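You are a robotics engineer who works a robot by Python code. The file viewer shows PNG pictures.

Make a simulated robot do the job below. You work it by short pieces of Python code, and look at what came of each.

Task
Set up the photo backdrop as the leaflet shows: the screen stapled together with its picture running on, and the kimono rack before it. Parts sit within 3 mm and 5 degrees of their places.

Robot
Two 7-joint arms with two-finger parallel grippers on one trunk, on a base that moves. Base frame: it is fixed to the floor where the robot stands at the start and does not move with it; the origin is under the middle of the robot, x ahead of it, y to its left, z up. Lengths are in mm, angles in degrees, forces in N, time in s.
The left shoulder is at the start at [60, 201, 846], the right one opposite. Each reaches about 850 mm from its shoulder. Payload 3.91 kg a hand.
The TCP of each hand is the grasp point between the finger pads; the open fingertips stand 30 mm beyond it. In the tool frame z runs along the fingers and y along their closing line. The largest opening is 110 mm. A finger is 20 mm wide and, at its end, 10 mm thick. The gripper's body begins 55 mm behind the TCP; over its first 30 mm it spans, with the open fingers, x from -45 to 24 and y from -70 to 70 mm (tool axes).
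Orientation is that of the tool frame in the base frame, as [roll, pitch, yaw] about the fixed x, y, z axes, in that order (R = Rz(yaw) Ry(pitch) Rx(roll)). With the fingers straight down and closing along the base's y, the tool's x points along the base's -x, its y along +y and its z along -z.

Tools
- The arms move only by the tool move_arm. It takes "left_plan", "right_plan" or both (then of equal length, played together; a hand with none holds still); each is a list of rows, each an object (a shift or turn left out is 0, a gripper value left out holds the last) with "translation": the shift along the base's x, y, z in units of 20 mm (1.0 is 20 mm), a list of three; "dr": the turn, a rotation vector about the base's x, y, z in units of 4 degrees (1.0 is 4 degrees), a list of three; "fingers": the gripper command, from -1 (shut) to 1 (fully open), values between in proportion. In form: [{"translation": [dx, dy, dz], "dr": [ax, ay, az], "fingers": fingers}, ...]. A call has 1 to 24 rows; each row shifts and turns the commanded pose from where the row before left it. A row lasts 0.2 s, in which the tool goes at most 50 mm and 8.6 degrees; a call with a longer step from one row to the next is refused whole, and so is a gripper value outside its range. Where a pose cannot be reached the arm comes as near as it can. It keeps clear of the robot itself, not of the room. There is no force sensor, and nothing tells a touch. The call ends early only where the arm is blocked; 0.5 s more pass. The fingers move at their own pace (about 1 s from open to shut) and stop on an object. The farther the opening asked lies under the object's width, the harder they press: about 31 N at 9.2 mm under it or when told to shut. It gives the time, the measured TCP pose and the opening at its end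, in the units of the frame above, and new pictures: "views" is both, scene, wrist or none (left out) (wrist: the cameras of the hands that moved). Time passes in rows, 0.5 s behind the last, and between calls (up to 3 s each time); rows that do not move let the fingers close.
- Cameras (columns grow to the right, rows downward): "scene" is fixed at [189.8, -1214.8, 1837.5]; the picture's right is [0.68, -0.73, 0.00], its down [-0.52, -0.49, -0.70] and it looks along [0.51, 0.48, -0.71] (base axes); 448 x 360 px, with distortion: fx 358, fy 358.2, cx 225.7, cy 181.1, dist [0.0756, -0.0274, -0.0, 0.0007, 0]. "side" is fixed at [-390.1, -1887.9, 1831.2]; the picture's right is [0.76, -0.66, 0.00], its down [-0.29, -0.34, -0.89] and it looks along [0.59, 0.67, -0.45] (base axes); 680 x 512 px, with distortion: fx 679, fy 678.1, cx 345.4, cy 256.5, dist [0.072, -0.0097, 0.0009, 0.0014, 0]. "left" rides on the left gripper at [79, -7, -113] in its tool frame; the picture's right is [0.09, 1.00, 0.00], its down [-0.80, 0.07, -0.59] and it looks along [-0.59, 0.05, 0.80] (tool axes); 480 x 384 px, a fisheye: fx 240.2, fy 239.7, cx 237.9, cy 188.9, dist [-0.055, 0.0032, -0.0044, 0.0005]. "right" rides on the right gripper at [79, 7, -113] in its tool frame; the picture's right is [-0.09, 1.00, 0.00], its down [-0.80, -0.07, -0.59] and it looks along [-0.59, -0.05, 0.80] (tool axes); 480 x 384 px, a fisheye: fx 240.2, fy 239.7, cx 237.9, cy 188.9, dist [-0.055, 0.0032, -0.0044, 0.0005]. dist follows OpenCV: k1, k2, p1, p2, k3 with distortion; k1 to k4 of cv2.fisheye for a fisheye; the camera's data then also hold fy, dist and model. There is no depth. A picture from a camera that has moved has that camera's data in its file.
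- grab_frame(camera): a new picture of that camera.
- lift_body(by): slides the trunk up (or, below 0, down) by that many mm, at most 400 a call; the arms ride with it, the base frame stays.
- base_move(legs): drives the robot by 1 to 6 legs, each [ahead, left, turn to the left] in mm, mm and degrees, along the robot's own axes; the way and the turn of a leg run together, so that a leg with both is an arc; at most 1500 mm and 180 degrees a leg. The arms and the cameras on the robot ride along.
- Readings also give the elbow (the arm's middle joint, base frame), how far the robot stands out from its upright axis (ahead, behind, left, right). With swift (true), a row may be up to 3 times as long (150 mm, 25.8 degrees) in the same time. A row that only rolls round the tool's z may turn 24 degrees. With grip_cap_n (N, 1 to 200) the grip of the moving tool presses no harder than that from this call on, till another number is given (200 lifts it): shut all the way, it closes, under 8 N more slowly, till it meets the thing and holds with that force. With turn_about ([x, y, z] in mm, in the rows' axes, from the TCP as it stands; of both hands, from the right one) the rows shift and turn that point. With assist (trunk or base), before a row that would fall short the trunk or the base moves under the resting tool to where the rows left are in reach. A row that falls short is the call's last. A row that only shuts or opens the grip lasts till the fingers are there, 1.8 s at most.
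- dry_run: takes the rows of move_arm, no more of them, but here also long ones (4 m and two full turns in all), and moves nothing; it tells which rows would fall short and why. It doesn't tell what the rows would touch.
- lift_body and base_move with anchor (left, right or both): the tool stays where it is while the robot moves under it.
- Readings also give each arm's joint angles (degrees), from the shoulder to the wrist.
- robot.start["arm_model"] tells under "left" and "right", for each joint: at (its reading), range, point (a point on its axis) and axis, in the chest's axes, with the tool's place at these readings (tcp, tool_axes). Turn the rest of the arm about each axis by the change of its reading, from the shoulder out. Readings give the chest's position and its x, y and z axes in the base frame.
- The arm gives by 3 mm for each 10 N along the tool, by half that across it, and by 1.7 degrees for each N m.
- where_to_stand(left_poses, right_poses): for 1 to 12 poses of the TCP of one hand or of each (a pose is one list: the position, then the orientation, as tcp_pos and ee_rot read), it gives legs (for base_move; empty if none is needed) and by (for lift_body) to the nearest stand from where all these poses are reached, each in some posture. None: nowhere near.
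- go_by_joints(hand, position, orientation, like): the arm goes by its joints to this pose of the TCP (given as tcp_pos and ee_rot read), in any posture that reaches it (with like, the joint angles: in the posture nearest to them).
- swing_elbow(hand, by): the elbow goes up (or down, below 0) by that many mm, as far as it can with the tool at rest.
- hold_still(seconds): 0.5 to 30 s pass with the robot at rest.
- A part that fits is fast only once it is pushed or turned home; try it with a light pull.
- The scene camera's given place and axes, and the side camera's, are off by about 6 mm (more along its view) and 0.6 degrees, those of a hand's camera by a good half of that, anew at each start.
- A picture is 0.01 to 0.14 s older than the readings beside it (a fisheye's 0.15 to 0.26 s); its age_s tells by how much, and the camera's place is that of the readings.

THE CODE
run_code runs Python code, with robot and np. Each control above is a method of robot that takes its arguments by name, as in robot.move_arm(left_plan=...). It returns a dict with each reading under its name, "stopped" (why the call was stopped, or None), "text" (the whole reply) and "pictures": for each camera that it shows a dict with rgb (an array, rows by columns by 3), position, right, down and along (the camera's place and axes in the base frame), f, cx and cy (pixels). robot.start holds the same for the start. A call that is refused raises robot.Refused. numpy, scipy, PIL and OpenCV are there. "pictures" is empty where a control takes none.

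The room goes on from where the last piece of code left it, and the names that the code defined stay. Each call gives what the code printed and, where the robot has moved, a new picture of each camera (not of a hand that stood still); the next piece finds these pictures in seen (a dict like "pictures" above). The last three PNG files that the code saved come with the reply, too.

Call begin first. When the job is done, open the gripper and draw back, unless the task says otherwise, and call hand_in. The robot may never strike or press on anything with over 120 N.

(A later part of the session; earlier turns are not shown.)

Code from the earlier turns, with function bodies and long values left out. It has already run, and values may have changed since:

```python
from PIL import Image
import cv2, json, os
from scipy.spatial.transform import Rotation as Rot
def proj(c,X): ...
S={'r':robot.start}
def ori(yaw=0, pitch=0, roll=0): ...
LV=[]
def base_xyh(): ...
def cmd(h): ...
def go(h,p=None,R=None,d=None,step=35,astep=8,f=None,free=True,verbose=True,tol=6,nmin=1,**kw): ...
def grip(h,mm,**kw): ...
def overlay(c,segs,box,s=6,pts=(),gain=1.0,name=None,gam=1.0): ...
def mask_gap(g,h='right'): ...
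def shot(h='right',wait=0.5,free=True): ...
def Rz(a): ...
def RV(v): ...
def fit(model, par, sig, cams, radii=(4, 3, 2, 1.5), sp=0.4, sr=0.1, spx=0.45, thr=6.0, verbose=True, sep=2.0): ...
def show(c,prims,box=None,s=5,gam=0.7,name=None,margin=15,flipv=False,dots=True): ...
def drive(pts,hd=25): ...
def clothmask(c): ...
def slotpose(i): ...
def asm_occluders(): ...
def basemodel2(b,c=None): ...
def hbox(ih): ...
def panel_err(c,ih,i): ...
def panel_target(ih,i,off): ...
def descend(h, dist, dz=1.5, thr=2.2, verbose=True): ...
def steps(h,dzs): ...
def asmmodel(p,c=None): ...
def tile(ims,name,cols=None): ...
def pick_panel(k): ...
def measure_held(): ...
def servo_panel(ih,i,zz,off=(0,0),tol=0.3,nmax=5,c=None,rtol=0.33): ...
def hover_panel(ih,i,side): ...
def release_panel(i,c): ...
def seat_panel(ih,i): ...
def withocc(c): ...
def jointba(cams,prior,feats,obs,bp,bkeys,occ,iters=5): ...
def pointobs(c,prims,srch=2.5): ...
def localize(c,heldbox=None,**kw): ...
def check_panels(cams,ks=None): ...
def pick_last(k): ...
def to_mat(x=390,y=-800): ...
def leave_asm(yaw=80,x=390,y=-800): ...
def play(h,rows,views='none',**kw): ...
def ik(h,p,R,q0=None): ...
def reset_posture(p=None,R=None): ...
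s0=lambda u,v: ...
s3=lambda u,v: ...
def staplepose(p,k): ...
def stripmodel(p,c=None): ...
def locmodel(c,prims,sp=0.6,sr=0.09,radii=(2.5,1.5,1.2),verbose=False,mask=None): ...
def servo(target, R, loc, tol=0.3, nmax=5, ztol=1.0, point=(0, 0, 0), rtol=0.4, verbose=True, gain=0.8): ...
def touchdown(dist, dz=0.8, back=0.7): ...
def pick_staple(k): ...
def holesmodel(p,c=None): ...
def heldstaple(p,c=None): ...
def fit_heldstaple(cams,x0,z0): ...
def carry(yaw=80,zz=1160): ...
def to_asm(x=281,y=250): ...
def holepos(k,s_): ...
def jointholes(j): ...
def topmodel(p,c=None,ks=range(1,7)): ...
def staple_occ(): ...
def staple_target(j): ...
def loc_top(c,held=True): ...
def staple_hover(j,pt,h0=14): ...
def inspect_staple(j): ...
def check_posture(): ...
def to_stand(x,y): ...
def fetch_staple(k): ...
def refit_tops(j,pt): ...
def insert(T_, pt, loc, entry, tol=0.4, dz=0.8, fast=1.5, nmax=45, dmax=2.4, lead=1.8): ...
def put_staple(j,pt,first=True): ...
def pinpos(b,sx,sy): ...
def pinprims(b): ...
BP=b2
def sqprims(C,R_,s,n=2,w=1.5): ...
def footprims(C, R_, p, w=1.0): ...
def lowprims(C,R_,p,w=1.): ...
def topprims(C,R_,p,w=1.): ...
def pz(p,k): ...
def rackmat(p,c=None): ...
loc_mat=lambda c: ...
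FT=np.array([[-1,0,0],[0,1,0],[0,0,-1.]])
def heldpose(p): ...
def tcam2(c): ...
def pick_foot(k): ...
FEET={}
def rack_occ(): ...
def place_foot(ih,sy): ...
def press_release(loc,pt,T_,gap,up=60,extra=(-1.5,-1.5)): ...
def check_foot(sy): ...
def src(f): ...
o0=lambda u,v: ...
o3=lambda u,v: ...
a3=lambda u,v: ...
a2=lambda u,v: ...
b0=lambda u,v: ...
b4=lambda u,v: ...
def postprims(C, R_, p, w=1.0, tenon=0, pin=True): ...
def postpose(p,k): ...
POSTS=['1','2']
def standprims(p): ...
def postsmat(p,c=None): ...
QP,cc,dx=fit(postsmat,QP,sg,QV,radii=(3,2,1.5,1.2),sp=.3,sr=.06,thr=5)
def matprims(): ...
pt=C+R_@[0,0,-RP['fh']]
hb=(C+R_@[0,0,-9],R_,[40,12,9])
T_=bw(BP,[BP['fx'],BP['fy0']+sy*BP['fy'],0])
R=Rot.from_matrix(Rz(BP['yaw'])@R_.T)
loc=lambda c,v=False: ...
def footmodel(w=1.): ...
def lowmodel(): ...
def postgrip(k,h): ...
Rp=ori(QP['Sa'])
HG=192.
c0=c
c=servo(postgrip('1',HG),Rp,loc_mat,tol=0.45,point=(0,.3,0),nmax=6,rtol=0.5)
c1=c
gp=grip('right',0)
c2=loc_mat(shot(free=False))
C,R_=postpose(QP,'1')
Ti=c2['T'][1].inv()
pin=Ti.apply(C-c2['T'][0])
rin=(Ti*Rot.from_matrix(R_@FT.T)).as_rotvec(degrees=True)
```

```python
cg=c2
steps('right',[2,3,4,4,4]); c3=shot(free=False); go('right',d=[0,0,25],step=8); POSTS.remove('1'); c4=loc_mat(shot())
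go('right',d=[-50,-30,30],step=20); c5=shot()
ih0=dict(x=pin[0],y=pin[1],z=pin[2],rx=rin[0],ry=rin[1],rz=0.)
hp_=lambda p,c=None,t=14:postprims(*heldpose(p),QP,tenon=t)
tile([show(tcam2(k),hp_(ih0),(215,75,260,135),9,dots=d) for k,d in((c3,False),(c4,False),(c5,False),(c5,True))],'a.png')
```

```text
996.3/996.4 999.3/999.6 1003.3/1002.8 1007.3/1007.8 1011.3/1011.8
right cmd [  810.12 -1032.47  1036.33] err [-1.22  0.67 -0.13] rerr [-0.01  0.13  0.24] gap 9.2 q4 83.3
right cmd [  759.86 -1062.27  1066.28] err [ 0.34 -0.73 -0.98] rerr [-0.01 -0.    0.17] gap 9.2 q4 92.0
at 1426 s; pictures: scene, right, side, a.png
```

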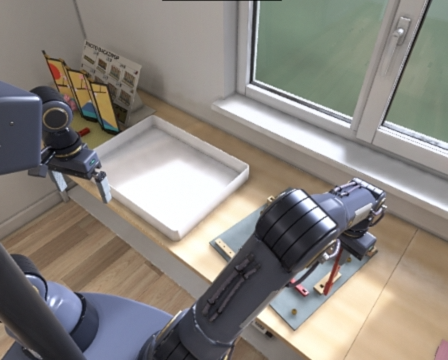

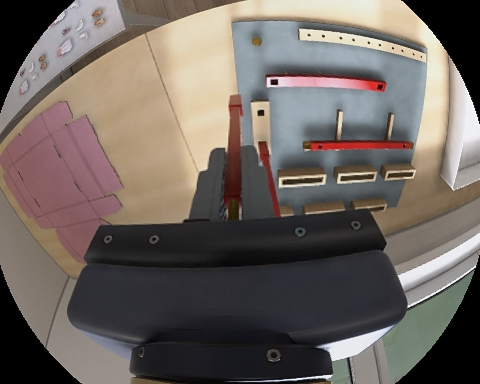

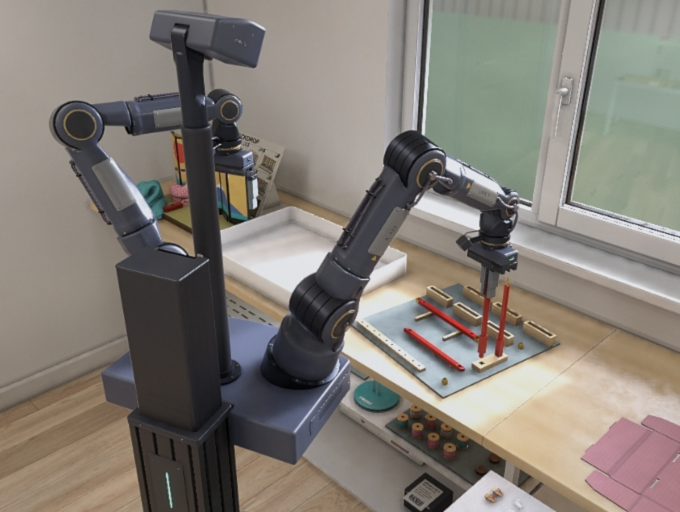

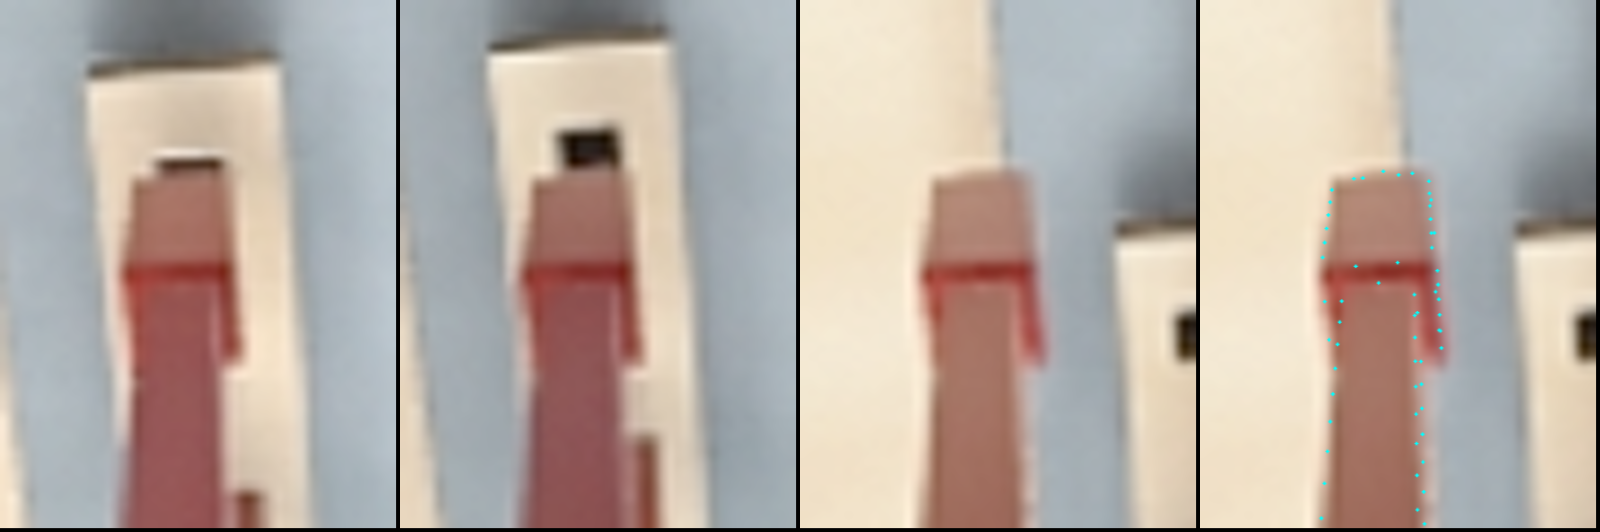

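```python
hp_=lambda p,c=None:postprims(*heldpose(p),QP,pin=False)
def fitheld(cams,ih0,verbose=True):
    return fit(hp_,ih0,dict(x=.7,y=.7,rx=.15,ry=.15),[tcam2(k) for k in cams],radii=(2,1.5,1.2),thr=5,verbose=verbose)[0]
for k in(cg,c3,c4,c5): fitheld([k],ih0)
ihp=fitheld([c3,c4,c5],ih0)
sdp=seen['side']; Cw=c5['T'][0]+c5['T'][1].apply(heldpose(ihp)[0]); u,v=proj(sdp,Cw)[0]; print(u,v,proj(sdp,Cw+[0,0,49]))
scp=seen['scene']; u2,v2=proj(scp,Cw)[0]
tile([overlay(sdp,[],(int(u)-25,int(v)-40,int(u)+25,int(v)+25),12,gam=.8),overlay(scp,[],(int(u2)-25,int(v2)-40,int(u2)+25,int(v2)+25),12,gam=.8)],'a.png')
```

```text
n [33] med|e| 0.14 x=-0.09(0.30) y=-0.06(0.17) rx=0.01(0.10) ry=0.04(0.14)
n [33] med|e| 0.16 x=0.00(0.31) y=0.01(0.17) rx=-0.02(0.10) ry=0.05(0.14)
n [33] med|e| 0.19 x=-0.19(0.32) y=-0.02(0.17) rx=-0.03(0.10) ry=0.03(0.15)
n [33] med|e| 0.18 x=-0.01(0.30) y=-0.02(0.17) rx=-0.02(0.10) ry=0.05(0.14)
n [33, 33, 33] med|e| 0.18 x=0.01(0.20) y=0.05(0.11) rx=-0.07(0.07) ry=0.08(0.14)
480.1142229255194 353.3558522087634 [[481.86 336.43]]
at 1426 s; pictures: a.png
```

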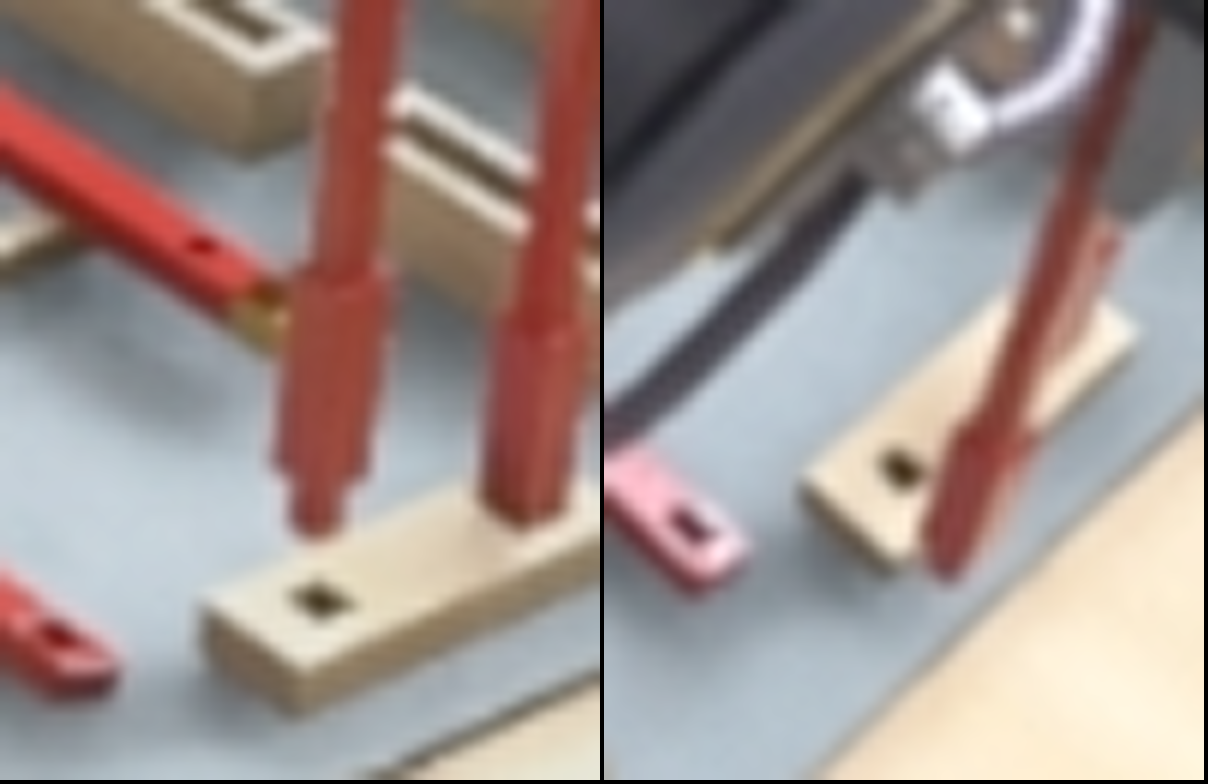

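```python
def bring_post(ih,sy):
    global pt,hb,T_,R,loc
    go('right',d=[0,0,1130-cmd('right')['p'][2]],verbose=False); carry(5,1160); check_posture(); b=base_xyh(); drive([(min(b[0],190),-500),(110,300)]); check_posture()
    C,R_=heldpose(ih); pt=C.copy(); hb=(C+R_@[0,0,95],R_,[7.5,7.5,110])
    T_,Rf=pz(FEET[sy],'F'); R=Rot.from_matrix(Rz(BP['yaw']+0.15)@R_.T)
    go('right',[660,T_[1],1150],R,verbose=False); go('right',T_-R.apply(pt)+[0,0,70],verbose=False)
    loc=lambda c,v=False:localize(c,hb,verbose=v,model=lowmodel())
    c0=loc(shot(),True); go('right',T_-R.apply(pt)+[0,0,30],step=15,verbose=False)
    c=servo(T_+[0,0,24],R,loc,tol=0.6,point=pt,rtol=0.3); c=loc(c,True); print('sd',np.sqrt(np.diag(c['cov']))); fitheld([c],ih)
    return c0,c
def worldheld(c,ih,f=None):
    C,R_=heldpose(ih); return c['T'][0]+c['T'][1].apply(C),c['T'][1].as_matrix()@R_
c0,c=bring_post(ihp,1)
tile([show(k,lowmodel()+postprims(*worldheld(k,ihp),QP),(90,30,330,190),3.3) for k in(c0,c)],'a.png')
tile([show(k,lowmodel()+postprims(*worldheld(k,ihp),QP),(210,60,265,135),12) for k in(c0,c)],'b.png')
```

```text
base [ 94.1 311.3  25. ] chest [92.9, 310.5, 1133.0]
  edges 86 pts 3 med 0.10 corr [ 0.39 -0.11  0.26 -0.02 -0.04 -0.01]
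  e [ 2.02 -1.49  6.  ] r [0.02 0.   0.01]
  e [ 0.65 -0.04  0.83] r [-0.05 -0.06 -0.03]
  e [0.04 0.57 0.46] r [-0.   -0.05  0.02]
  edges 98 pts 0 med 0.11 corr [ 0.07  0.04  0.   -0.    0.01 -0.  ]
sd [0.38 0.4  0.46 0.07 0.08 0.06]
Traceback (most recent call last):
  File "code110", line 13, in <module>
    c0,c=bring_post(ihp,1)
         ~~~~~~~~~~^^^^^^^
  File "code110", line 9, in bring_post
    c=servo(T_+[0,0,24],R,loc,tol=0.6,point=pt,rtol=0.3); c=loc(c,True); print('sd',np.sqrt(np.diag(c['cov']))); fitheld([c],ih)
                                                                                                                 ~~~~~~~^^^^^^^^
  File "code109", line 3, in fitheld
    return fit(hp_,ih0,dict(x=.7,y=.7,rx=.15,ry=.15),[tcam2(k) for k in cams],radii=(2,1.5,1.2),thr=5,verbose=verbose)[0]
           ~~~^^^^^^^^^^^^^^^^^^^^^^^^^^^^^^^^^^^^^^^^^^^^^^^^^^^^^^^^^^^^^^^^^^^^^^^^^^^^^^^^^^^^^^^^^^^^^^^^^^^^^^^^
  File "code33", line 99, in fit
    J=np.vstack(Js); r0=np.concatenate(rs); w=np.concatenate(ws); x0=np.r_[[par[k]-p0[k] for k in keys],dx.ravel()]; d=np.zeros(K+6*N)
ValueError: need at least one array to concatenate
at 1442 s; pictures: scene, right, left, side
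```

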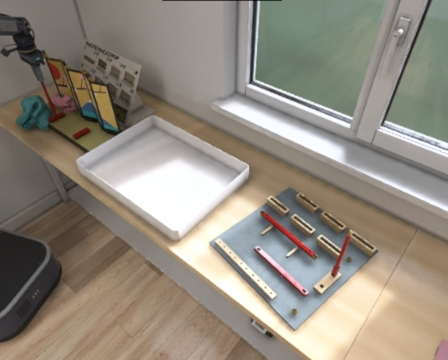

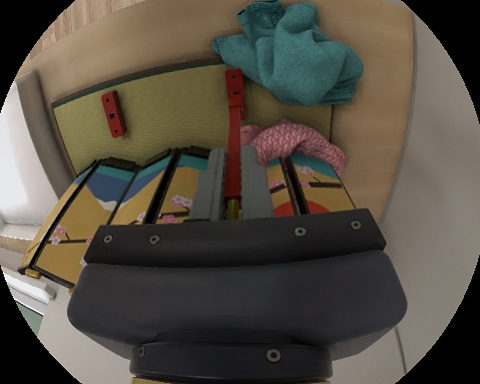

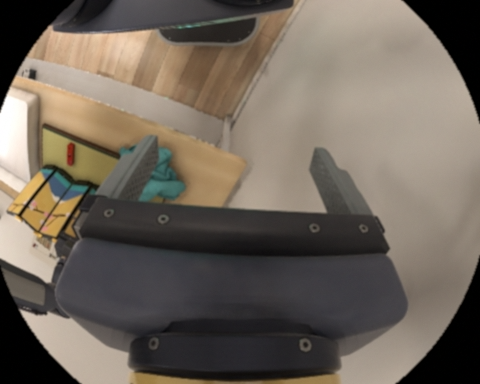

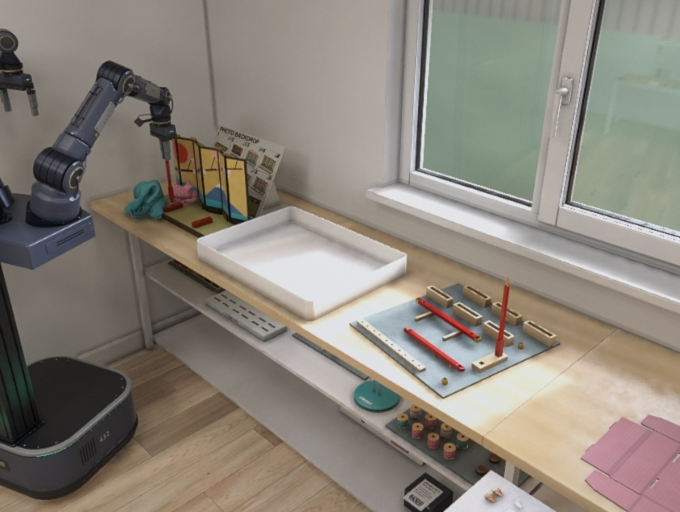

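```python
def worldheld(c,ih,f=None):
    C,R_=heldpose(ih); return c['T'][0]+c['T'][1].apply(C),c['T'][1].as_matrix()@R_
raw=shot(free=False); fitheld([raw],ihp); c=loc(raw,True); print(worldheld(c,ihp)[0]-T_)
pr=lowmodel()+postprims(*worldheld(c,ihp),QP)
tile([show(c,pr,(90,30,330,190),3.6),show(c,pr,(215,60,260,130),8.2),show(c,pr,(215,60,260,130),8.2,dots=False)],'a.png')
```

```text
n [30] med|e| 0.33 x=-0.01(0.37) y=-0.03(0.22) rx=-0.01(0.11) ry=0.12(0.15)
  edges 95 pts 2 med 0.10 corr [ 0.72 -0.57 -0.08 -0.02 -0.04  0.02]
[ 0.06  0.44 24.44]
at 1443 s; pictures: scene, side, a.png
```

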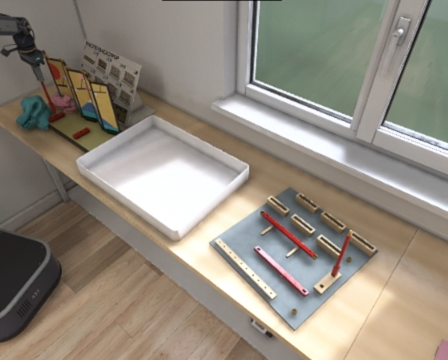

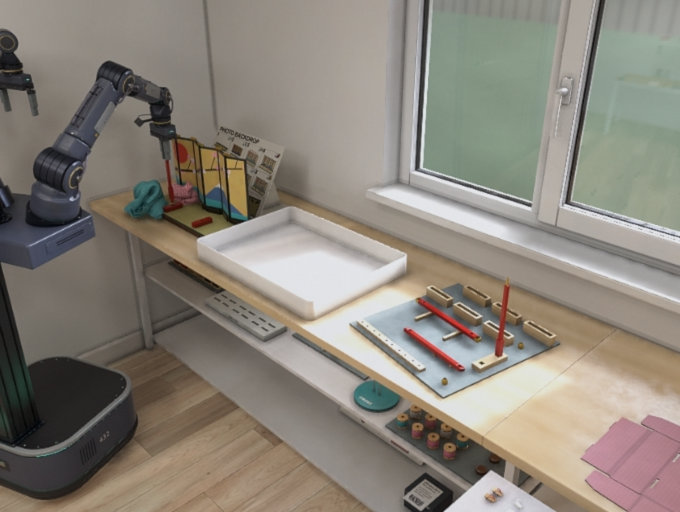

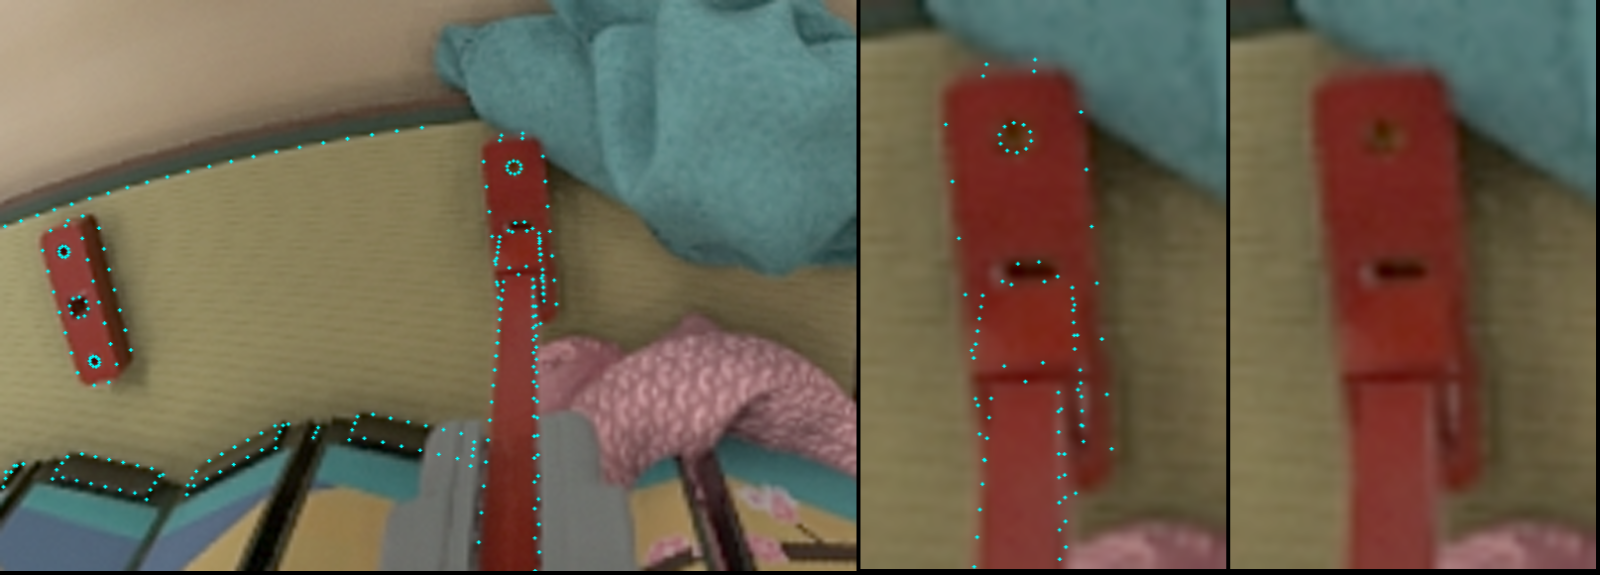

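```python
e,c2=insert(T_,pt,loc,14.5,tol=0.45,lead=2.5); print(e)
raw=shot(free=False); fitheld([raw],ihp)
pr=lowmodel()+postprims(*worldheld(c2,ihp),QP)
tile([show(c2,pr,(90,30,330,190),3.6),show(c2,pr,(215,60,260,130),8.2),show(c2,pr,(215,60,260,130),8.2,dots=False)],'a.png')
```

```text
0.0,0.6,24.5|-0.0 -0.4,-0.3,24.8|0.4 -0.1,-0.4,20.8|0.4 -0.1,-0.3,17.0|0.5 -0.4,0.3,15.9|0.4 -0.3,0.3,15.1|0.4 0.7,-0.6,14.1|0.2 0.1,0.4,13.9|-0.1 0.3,0.3,12.9|-0.3 0.3,0.2,12.2|-0.1 -0.6,0.1,11.7|0.2 -0.4,-0.3,10.5|0.4 -0.7,0.3,9.1|0.6 -0.5,0.2,7.2|0.1 -0.2,0.0,5.5|0.0 -0.0,-0.2,4.5|0.4 -0.7,0.2,2.9|0.4 -0.4,0.3,0.7|-0.4 -0.3,0.3,-0.1|0.4 -0.1,0.5,-0.3|1.7 -0.1,0.3,-0.3|3.1
[-0.14  0.29 -0.34]
n [26] med|e| 0.28 x=-0.25(0.41) y=-0.13(0.21) rx=0.00(0.11) ry=0.11(0.15)
at 1464 s; pictures: scene, right, side, a.png
```

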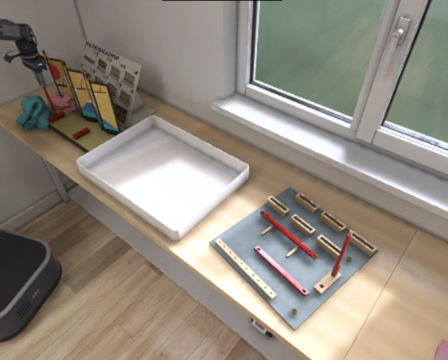

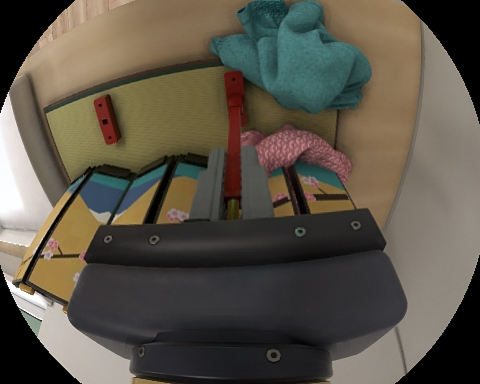

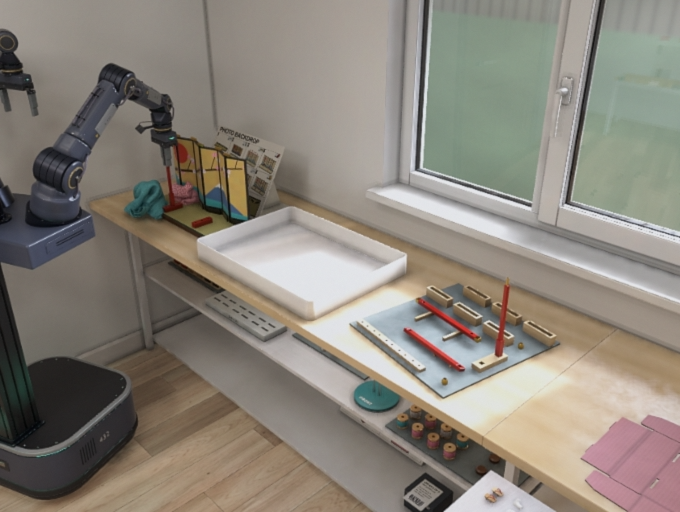

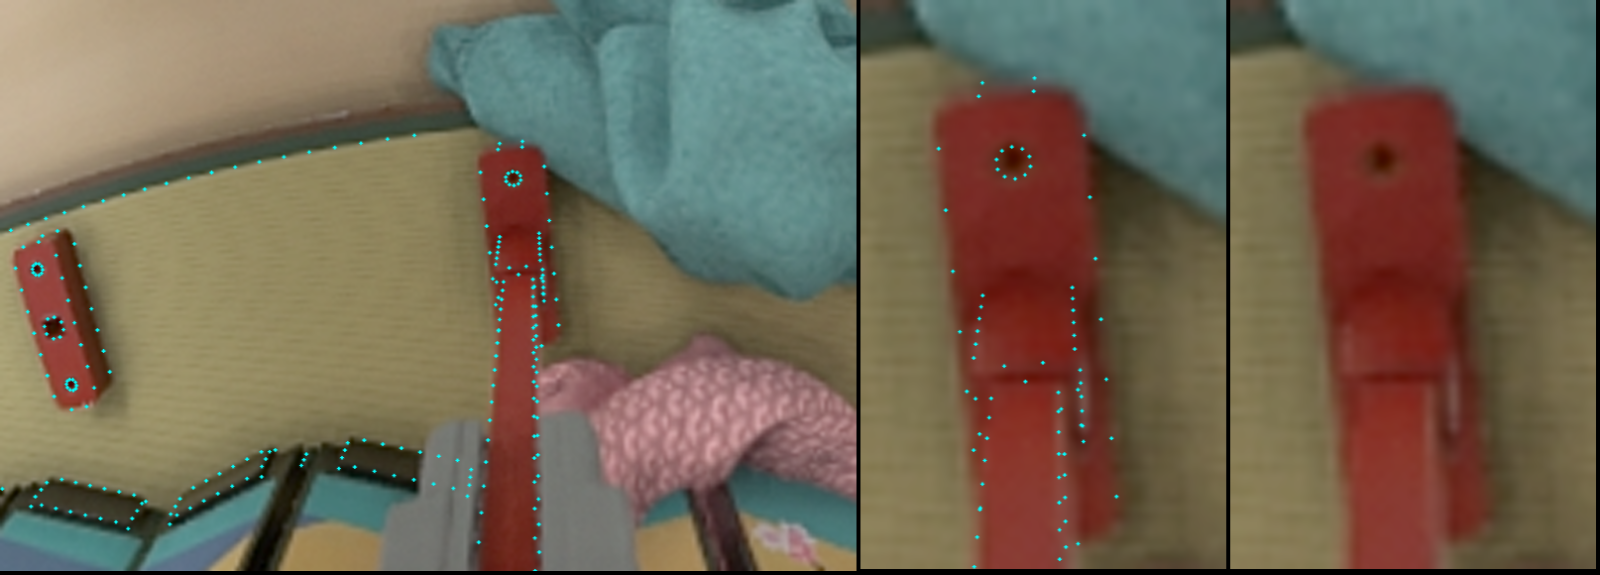

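```python
press_release(loc,pt,T_,40,up=90,extra=(-1.5,))
UP={}
def uppose(p): return np.array([p['x'],p['y'],p['z']]),RV([p['rx'],p['ry'],0])@Rz(p['a'])
def upprims(w=1.):
    pr=[]
    for s_,p in UP.items(): pr+=postprims(*uppose(p),QP,w=w)
    return pr
def rackmodel(w=0): return lowmodel()+upprims(w)
def check_post(sy):
    T_,_=pz(FEET[sy],'F'); UP[sy]=dict(x=T_[0],y=T_[1],z=T_[2],rx=0.,ry=0.,a=BP['yaw']); cams=[]
    for d,a in(([0,0,285],(3.5,0,0)),([-10,-sy*45,290],(3.5+sy*35,0,0)),([-40,sy*10,285],(3.5,15,0))):
        go('right',T_+d,ori(*a),verbose=False); cams.append(localize(shot(),verbose=False,model=rackmodel()))
        cams[-1]['mask']=mask_gap(cams[-1]['gap'])
    p,cc,_=fit(lambda p,c:postprims(*uppose(p),QP)+footmodel(),UP[sy],dict(x=.5,y=.5,rx=.7,ry=.7,a=1.5),cams,radii=(3,2,1.5,1.2),sp=.25,sr=.05,thr=5)
    UP[sy]=p; C,R_=uppose(p); print('post',sy,'foot',C-T_,'top',C+R_@[0,0,211]-T_)
    return cc
cc=check_post(1); PC={1:cc}
tile([show(k,rackmodel(1),None,4.5) if 0 else show(k,upprims(),None,6) for k in cc],'a.png')
```

```text
1001.0/1006.2
seated [-0.18  0.27 -0.35]
n [98, 120, 105] med|e| 0.22 x=700.80(0.28) y=404.00(0.23) rx=-0.23(0.08) ry=-0.24(0.18) a=2.64(0.94)
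post 1 foot [ 0.16 -0.37  0.  ] top [ -0.74   0.46 211.  ]
at 1473 s; pictures: scene, right, side, a.png
```

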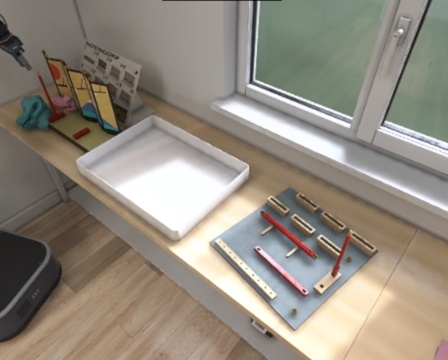

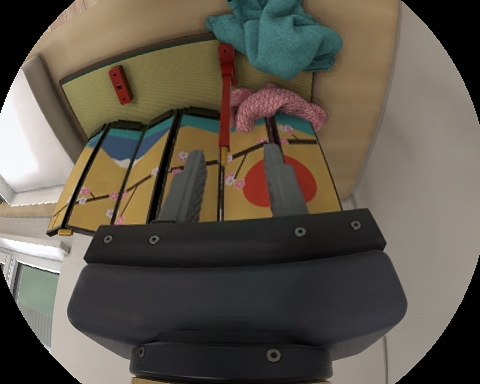

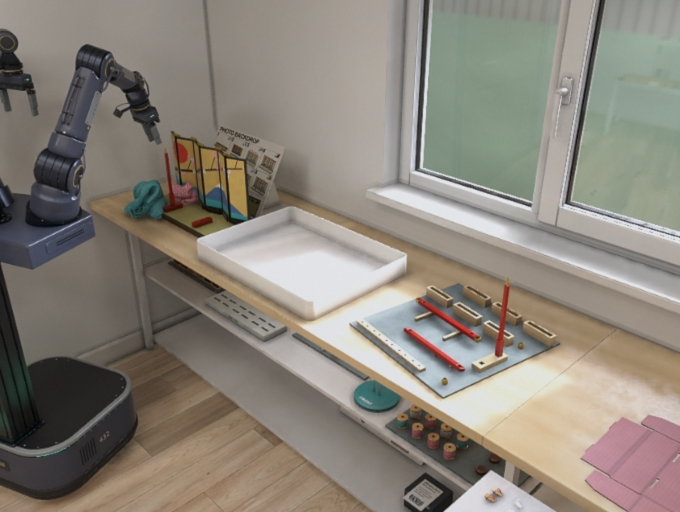

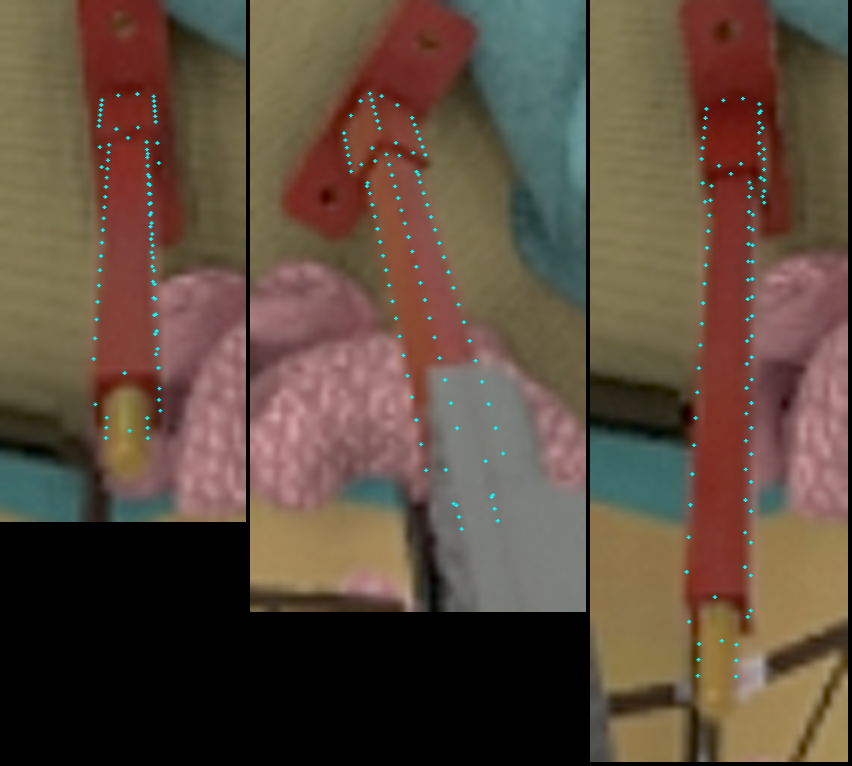

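```python
go('right',[660,380,1150],ori(3.5),verbose=False); carry(10,1160); check_posture()
drive([(190,-500),(225,-825)]); check_posture()
grip('right',34,grip_cap_n=200); g=(0,.3,0)
go('right',postgrip('2',330),Rp); go('right',postgrip('2',275),Rp); c=servo(postgrip('2',270),Rp,loc_mat,tol=0.9,point=g,ztol=2)
go('right',d=[0,0,-45],step=12,free=False,verbose=False); c0=servo(postgrip('2',225),Rp,loc_mat,tol=0.8,point=g,nmax=3)
go('right',d=[0,0,HG-225],step=12,free=False,verbose=False); c1=servo(postgrip('2',HG),Rp,loc_mat,tol=0.45,point=g,nmax=6,rtol=0.5)
gp=grip('right',0); print(gp); assert 8<gp<10.5; c2=loc_mat(shot(free=False))
C,R_=postpose(QP,'2'); Ti=c2['T'][1].inv(); pin=Ti.apply(C-c2['T'][0]); rin=(Ti*Rot.from_matrix(R_@FT.T)).as_rotvec(degrees=True); print(pin,rin)
ih0=dict(x=pin[0],y=pin[1],z=pin[2],rx=rin[0],ry=rin[1],rz=0.); fitheld([c2],ih0)
steps('right',[2,3,4,4,4]); c3=shot(free=False); go('right',d=[0,0,30],step=8); POSTS.remove('2'); c4=loc_mat(shot())
go('right',d=[-30,-40,30],step=20); c5=shot()
ihp=fitheld([c3,c4,c5],ih0)
tile([show(tcam2(k),hp_(ihp),(215,75,260,135),8) for k in(c2,c3,c4,c5)],'a.png')
```

```text
base [ 233.9 -829.8   25.6] chest [234.0, -831.6, 1132.5]
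right cmd [  869.9  -1038.02  1133.11] err [-0.6   1.02  0.49] rerr [-0.02 -0.2  -0.14] gap 34.3 q4 68.4
right cmd [  869.76 -1038.16  1078.11] err [-0.76 -0.34  0.39] rerr [-0.01 -0.1  -0.04] gap 34.3 q4 73.9
  e [0.5  0.62 5.95] r [ 0.01 -0.12  0.11]
  e [ 1.78 -0.41  0.55] r [ 0.02 -0.07  0.14]
  e [-0.49 -0.3  -0.23] r [ 0.01 -0.15  0.12]
  e [-0.41 -0.5   0.75] r [ 0.02 -0.15  0.11]
  e [0.51 1.09 0.38] r [-0.06 -0.12  0.12]
  e [ 0.42 -0.46  0.17] r [-0.03 -0.08  0.1 ]
  e [-0.25 -0.38  0.5 ] r [-0.06 -0.12  0.11]
9.3
[  0.18   0.08 192.67] [0.05 0.17 0.44]
n [33] med|e| 0.17 x=0.11(0.29) y=0.21(0.17) rx=-0.07(0.10) ry=0.18(0.14)
996.6/997.5 999.6/1000.2 1003.6/1003.2 1007.6/1007.9 1011.6/1012.5
right cmd [  866.93 -1038.94  1041.6 ] err [-0.03  0.74 -1.4 ] rerr [-0.01 -0.07 -0.03] gap 9.3 q4 77.3
right cmd [  837.04 -1078.76  1071.22] err [-0.74 -0.24  1.08] rerr [-0.01 -0.05 -0.03] gap 9.3 q4 81.6
n [32, 33, 33] med|e| 0.15 x=0.23(0.20) y=0.24(0.11) rx=-0.11(0.07) ry=0.23(0.14)
at 1502 s; pictures: scene, right, left, side, a.png
```

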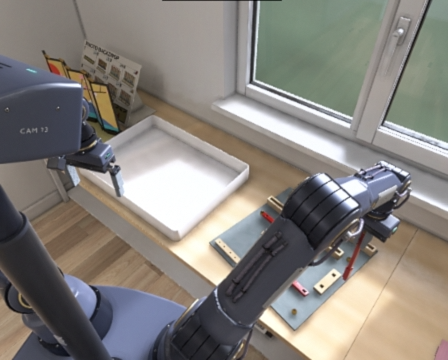

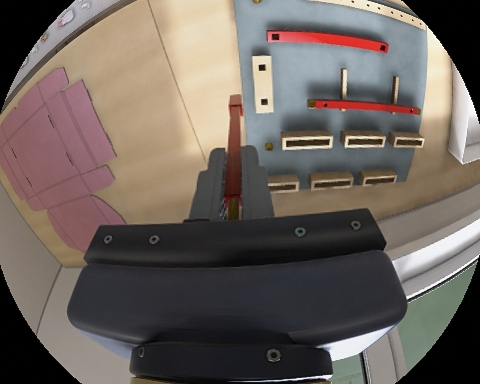

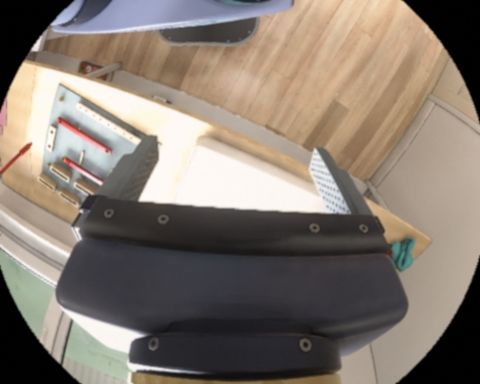

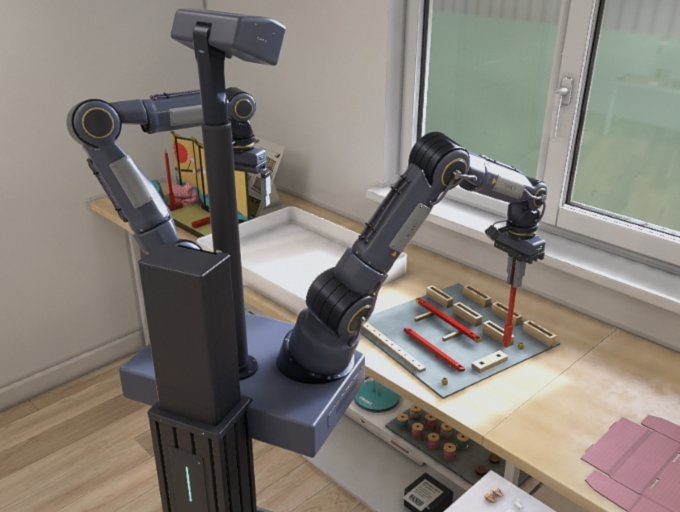

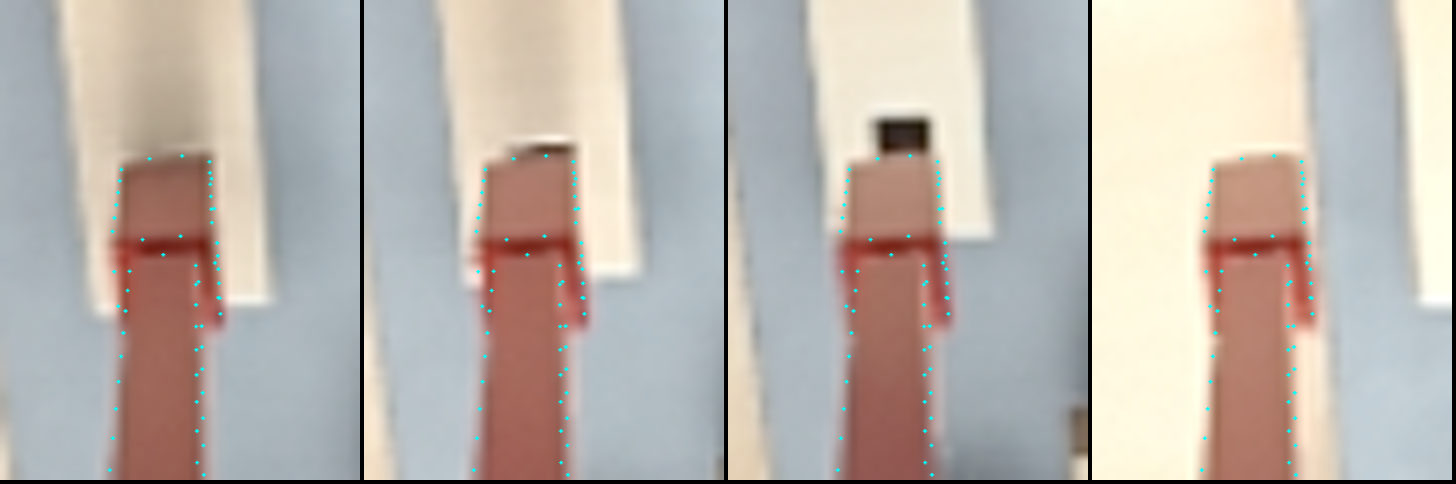

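```python
def bring_post(ih,sy):
    global pt,hb,T_,R,loc
    go('right',d=[0,0,1130-cmd('right')['p'][2]],verbose=False); carry(5,1160); check_posture(); b=base_xyh(); drive([(min(b[0],190),-500),(110,290)]); check_posture()
    C,R_=heldpose(ih); pt=C.copy(); hb=(C+R_@[0,0,95],R_,[7.5,7.5,110])
    T_,Rf=pz(FEET[sy],'F'); R=Rot.from_matrix(Rz(BP['yaw']+0.15)@R_.T)
    go('right',[680,T_[1],1150],R,verbose=False); go('right',T_-R.apply(pt)+[0,0,70],verbose=False)
    loc=lambda c,v=False:localize(c,hb,verbose=v,model=rackmodel())
    c0=loc(shot(),True); go('right',T_-R.apply(pt)+[0,0,30],step=15,verbose=False)
    c=servo(T_+[0,0,24],R,loc,tol=0.6,point=pt,rtol=0.3); raw=shot(free=False); c=loc(raw,True); print('sd',np.sqrt(np.diag(c['cov']))); fitheld([raw],ih)
    return c0,c
c0,c=bring_post(ihp,-1)
pr=rackmodel(1)+postprims(*worldheld(c,ihp),QP)
tile([show(c,pr,(150,30,390,190),3.6),show(c,pr,(215,60,260,130),8.2),show(c,pr,(215,60,260,130),8.2,dots=False)],'a.png')
```

```text
base [110.4 294.   24.5] chest [112.7, 298.5, 1133.9]
  edges 98 pts 7 med 0.10 corr [ 0.32  0.17 -0.08 -0.   -0.02  0.02]
  e [-0.36  0.74  5.94] r [0.12 0.15 0.27]
  e [ 0.25 -0.12  1.1 ] r [0.15 0.15 0.32]
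  e [ 0.72 -0.99  0.14] r [-0.24 -0.13 -0.2 ]
  e [-0.31  0.21  0.39] r [-0.27 -0.18 -0.19]
  edges 88 pts 7 med 0.11 corr [ 0.53  0.31 -0.53  0.03 -0.01 -0.04]
sd [0.33 0.38 0.33 0.07 0.08 0.05]
n [33] med|e| 0.31 x=0.19(0.35) y=0.01(0.20) rx=-0.05(0.11) ry=0.27(0.15)
at 1519 s; pictures: scene, right, left, side, a.png
```

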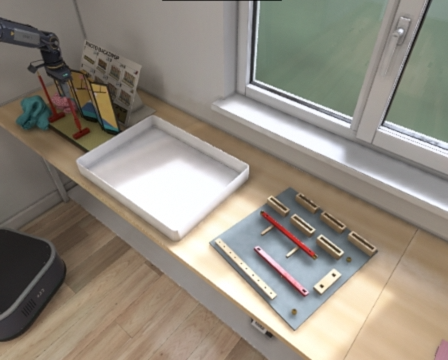

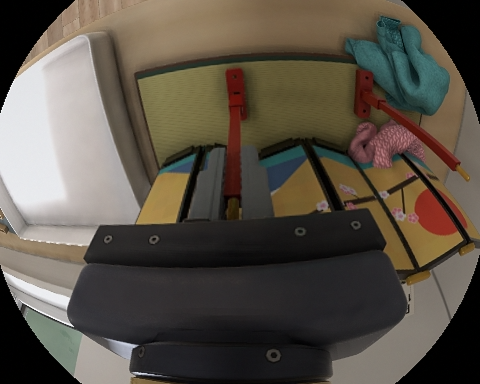

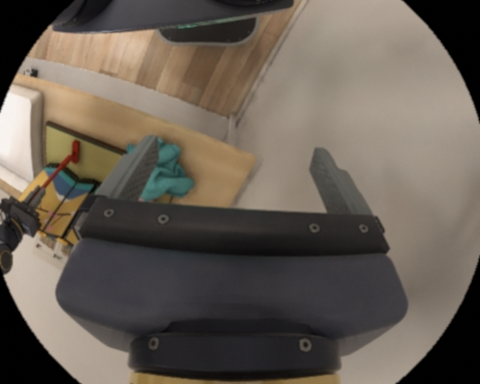

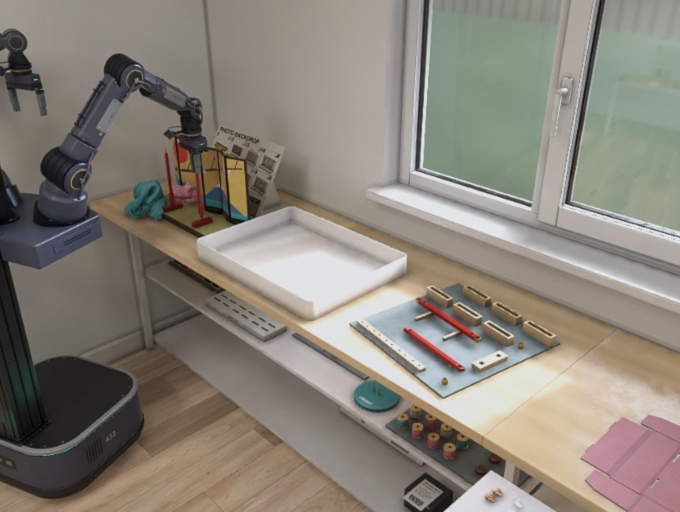

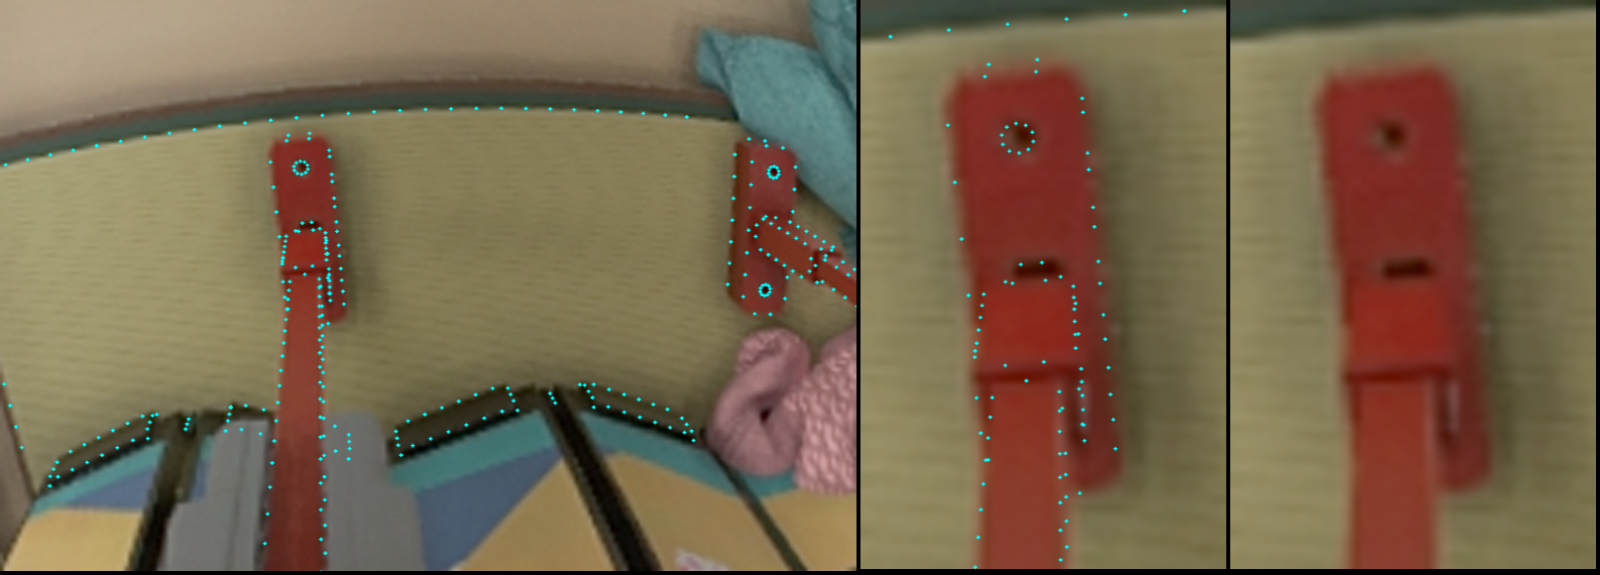

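```python
e,c2=insert(T_,pt,loc,14.5,tol=0.45,lead=2.5); print(e)
if abs(e[2])<1.2:
    press_release(loc,pt,T_,40,up=90,extra=(-1.5,))
    cc=check_post(-1); PC[-1]=cc
    tile([show(k,upprims(),(120,0,480,230),2.2) for k in cc],'a.png',2)
```

```text
-0.3,0.2,24.4|0.0 -0.1,-0.4,20.2|-0.1 0.3,0.4,16.5|0.1 -0.1,0.6,15.5|-0.0 0.3,0.3,15.8|0.2 -0.2,0.5,14.7|-0.0 0.2,0.0,15.0|0.2 0.3,-0.2,14.4|0.4 -0.1,0.3,13.6|0.4 -0.2,0.1,11.9|-0.5 -0.2,0.1,10.9|0.0 0.9,0.3,9.6|0.3 -0.1,0.2,7.9|0.0 -0.1,-0.1,6.9|0.6 -0.3,0.0,6.0|1.1 -0.3,-0.1,4.0|0.7 -0.3,-0.1,2.1|0.3 -0.1,-0.2,1.3|0.9 0.0,-0.3,0.9|2.0 0.1,-0.0,0.8|3.5
[ 0.07 -0.04  0.81]
1001.6/1006.4
seated [ 0.   -0.04  0.92]
n [89, 124, 103] med|e| 0.22 x=713.43(0.28) y=203.73(0.23) rx=0.03(0.08) ry=-0.09(0.13) a=1.76(0.98)
post -1 foot [ 0.2  -0.29  0.  ] top [ -0.13  -0.42 211.  ]
at 1548 s; pictures: scene, right, side, a.png
```

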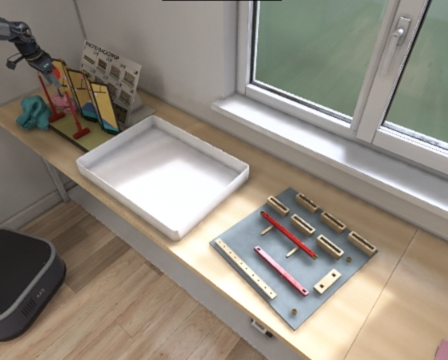

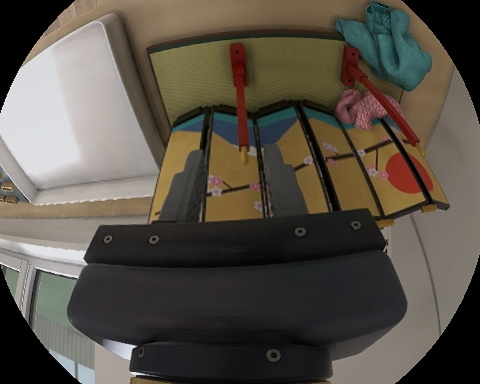

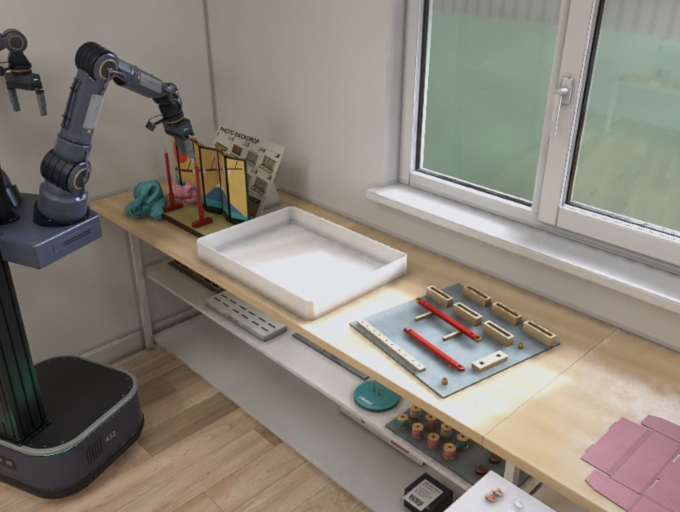

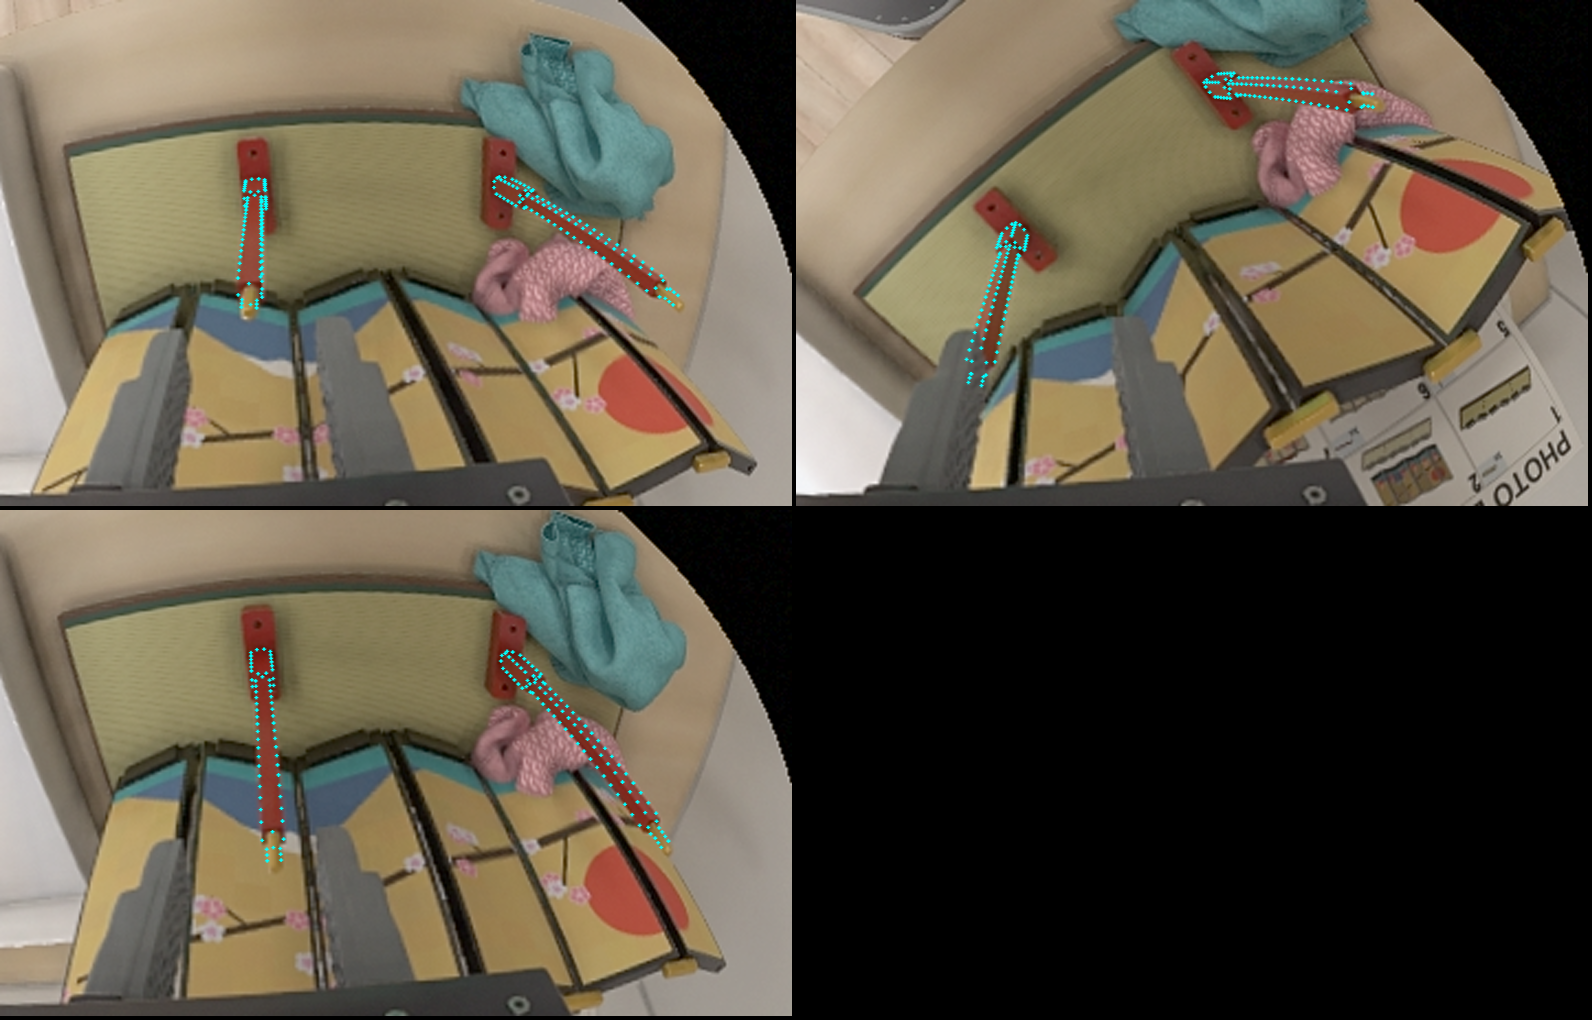

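```python
go('right',[690,260,1130],ori(3.5),verbose=False); UV=[]
for p,a in(([700,304,1095],(3.5,0)),([690,304,1100],(3.5,15)),([680,330,1100],(-45,0)),([660,380,1100],(-86,0)),([660,250,1100],(-86,0)),([690,280,1110],(45,0)),([665,200,1100],(90,0)),([660,350,1100],(90,0))):
    go('right',p,ori(*a),verbose=False,tol=9); k=localize(shot(),verbose=False,model=rackmodel()); k['mask']=mask_gap(k['gap']); UV.append(k); print(S['r']['right_joint angles'])
go('right',[670,280,1140],ori(10),verbose=False,tol=9)
tile([show(k,upprims(),(60,0,420,230),1.45) for k in UV],'a.png',3)
```

```text
[-6.9, 33.8, -6.7, 77.4, -17.4, 70.4, 28.3]
[-13.3, 25.7, -10.1, 92.4, -27.5, 52.6, 38.3]
[-17.6, 33.9, -16.5, 79.8, -12.2, 69.2, 77.8]
[-26.7, 37.8, -22.7, 78.1, -6.6, 69.5, 121.0]
[-19.0, 25.1, -26.9, 90.4, -9.8, 65.4, 108.9]
[-1.9, 29.4, -0.7, 80.5, -20.6, 71.9, -12.5]
[11.1, 20.0, 5.2, 91.8, -23.5, 67.5, -62.8]
[-4.3, 32.8, 8.3, 82.1, -25.5, 71.2, -44.4]
at 1570 s; pictures: scene, right, side, a.png
```

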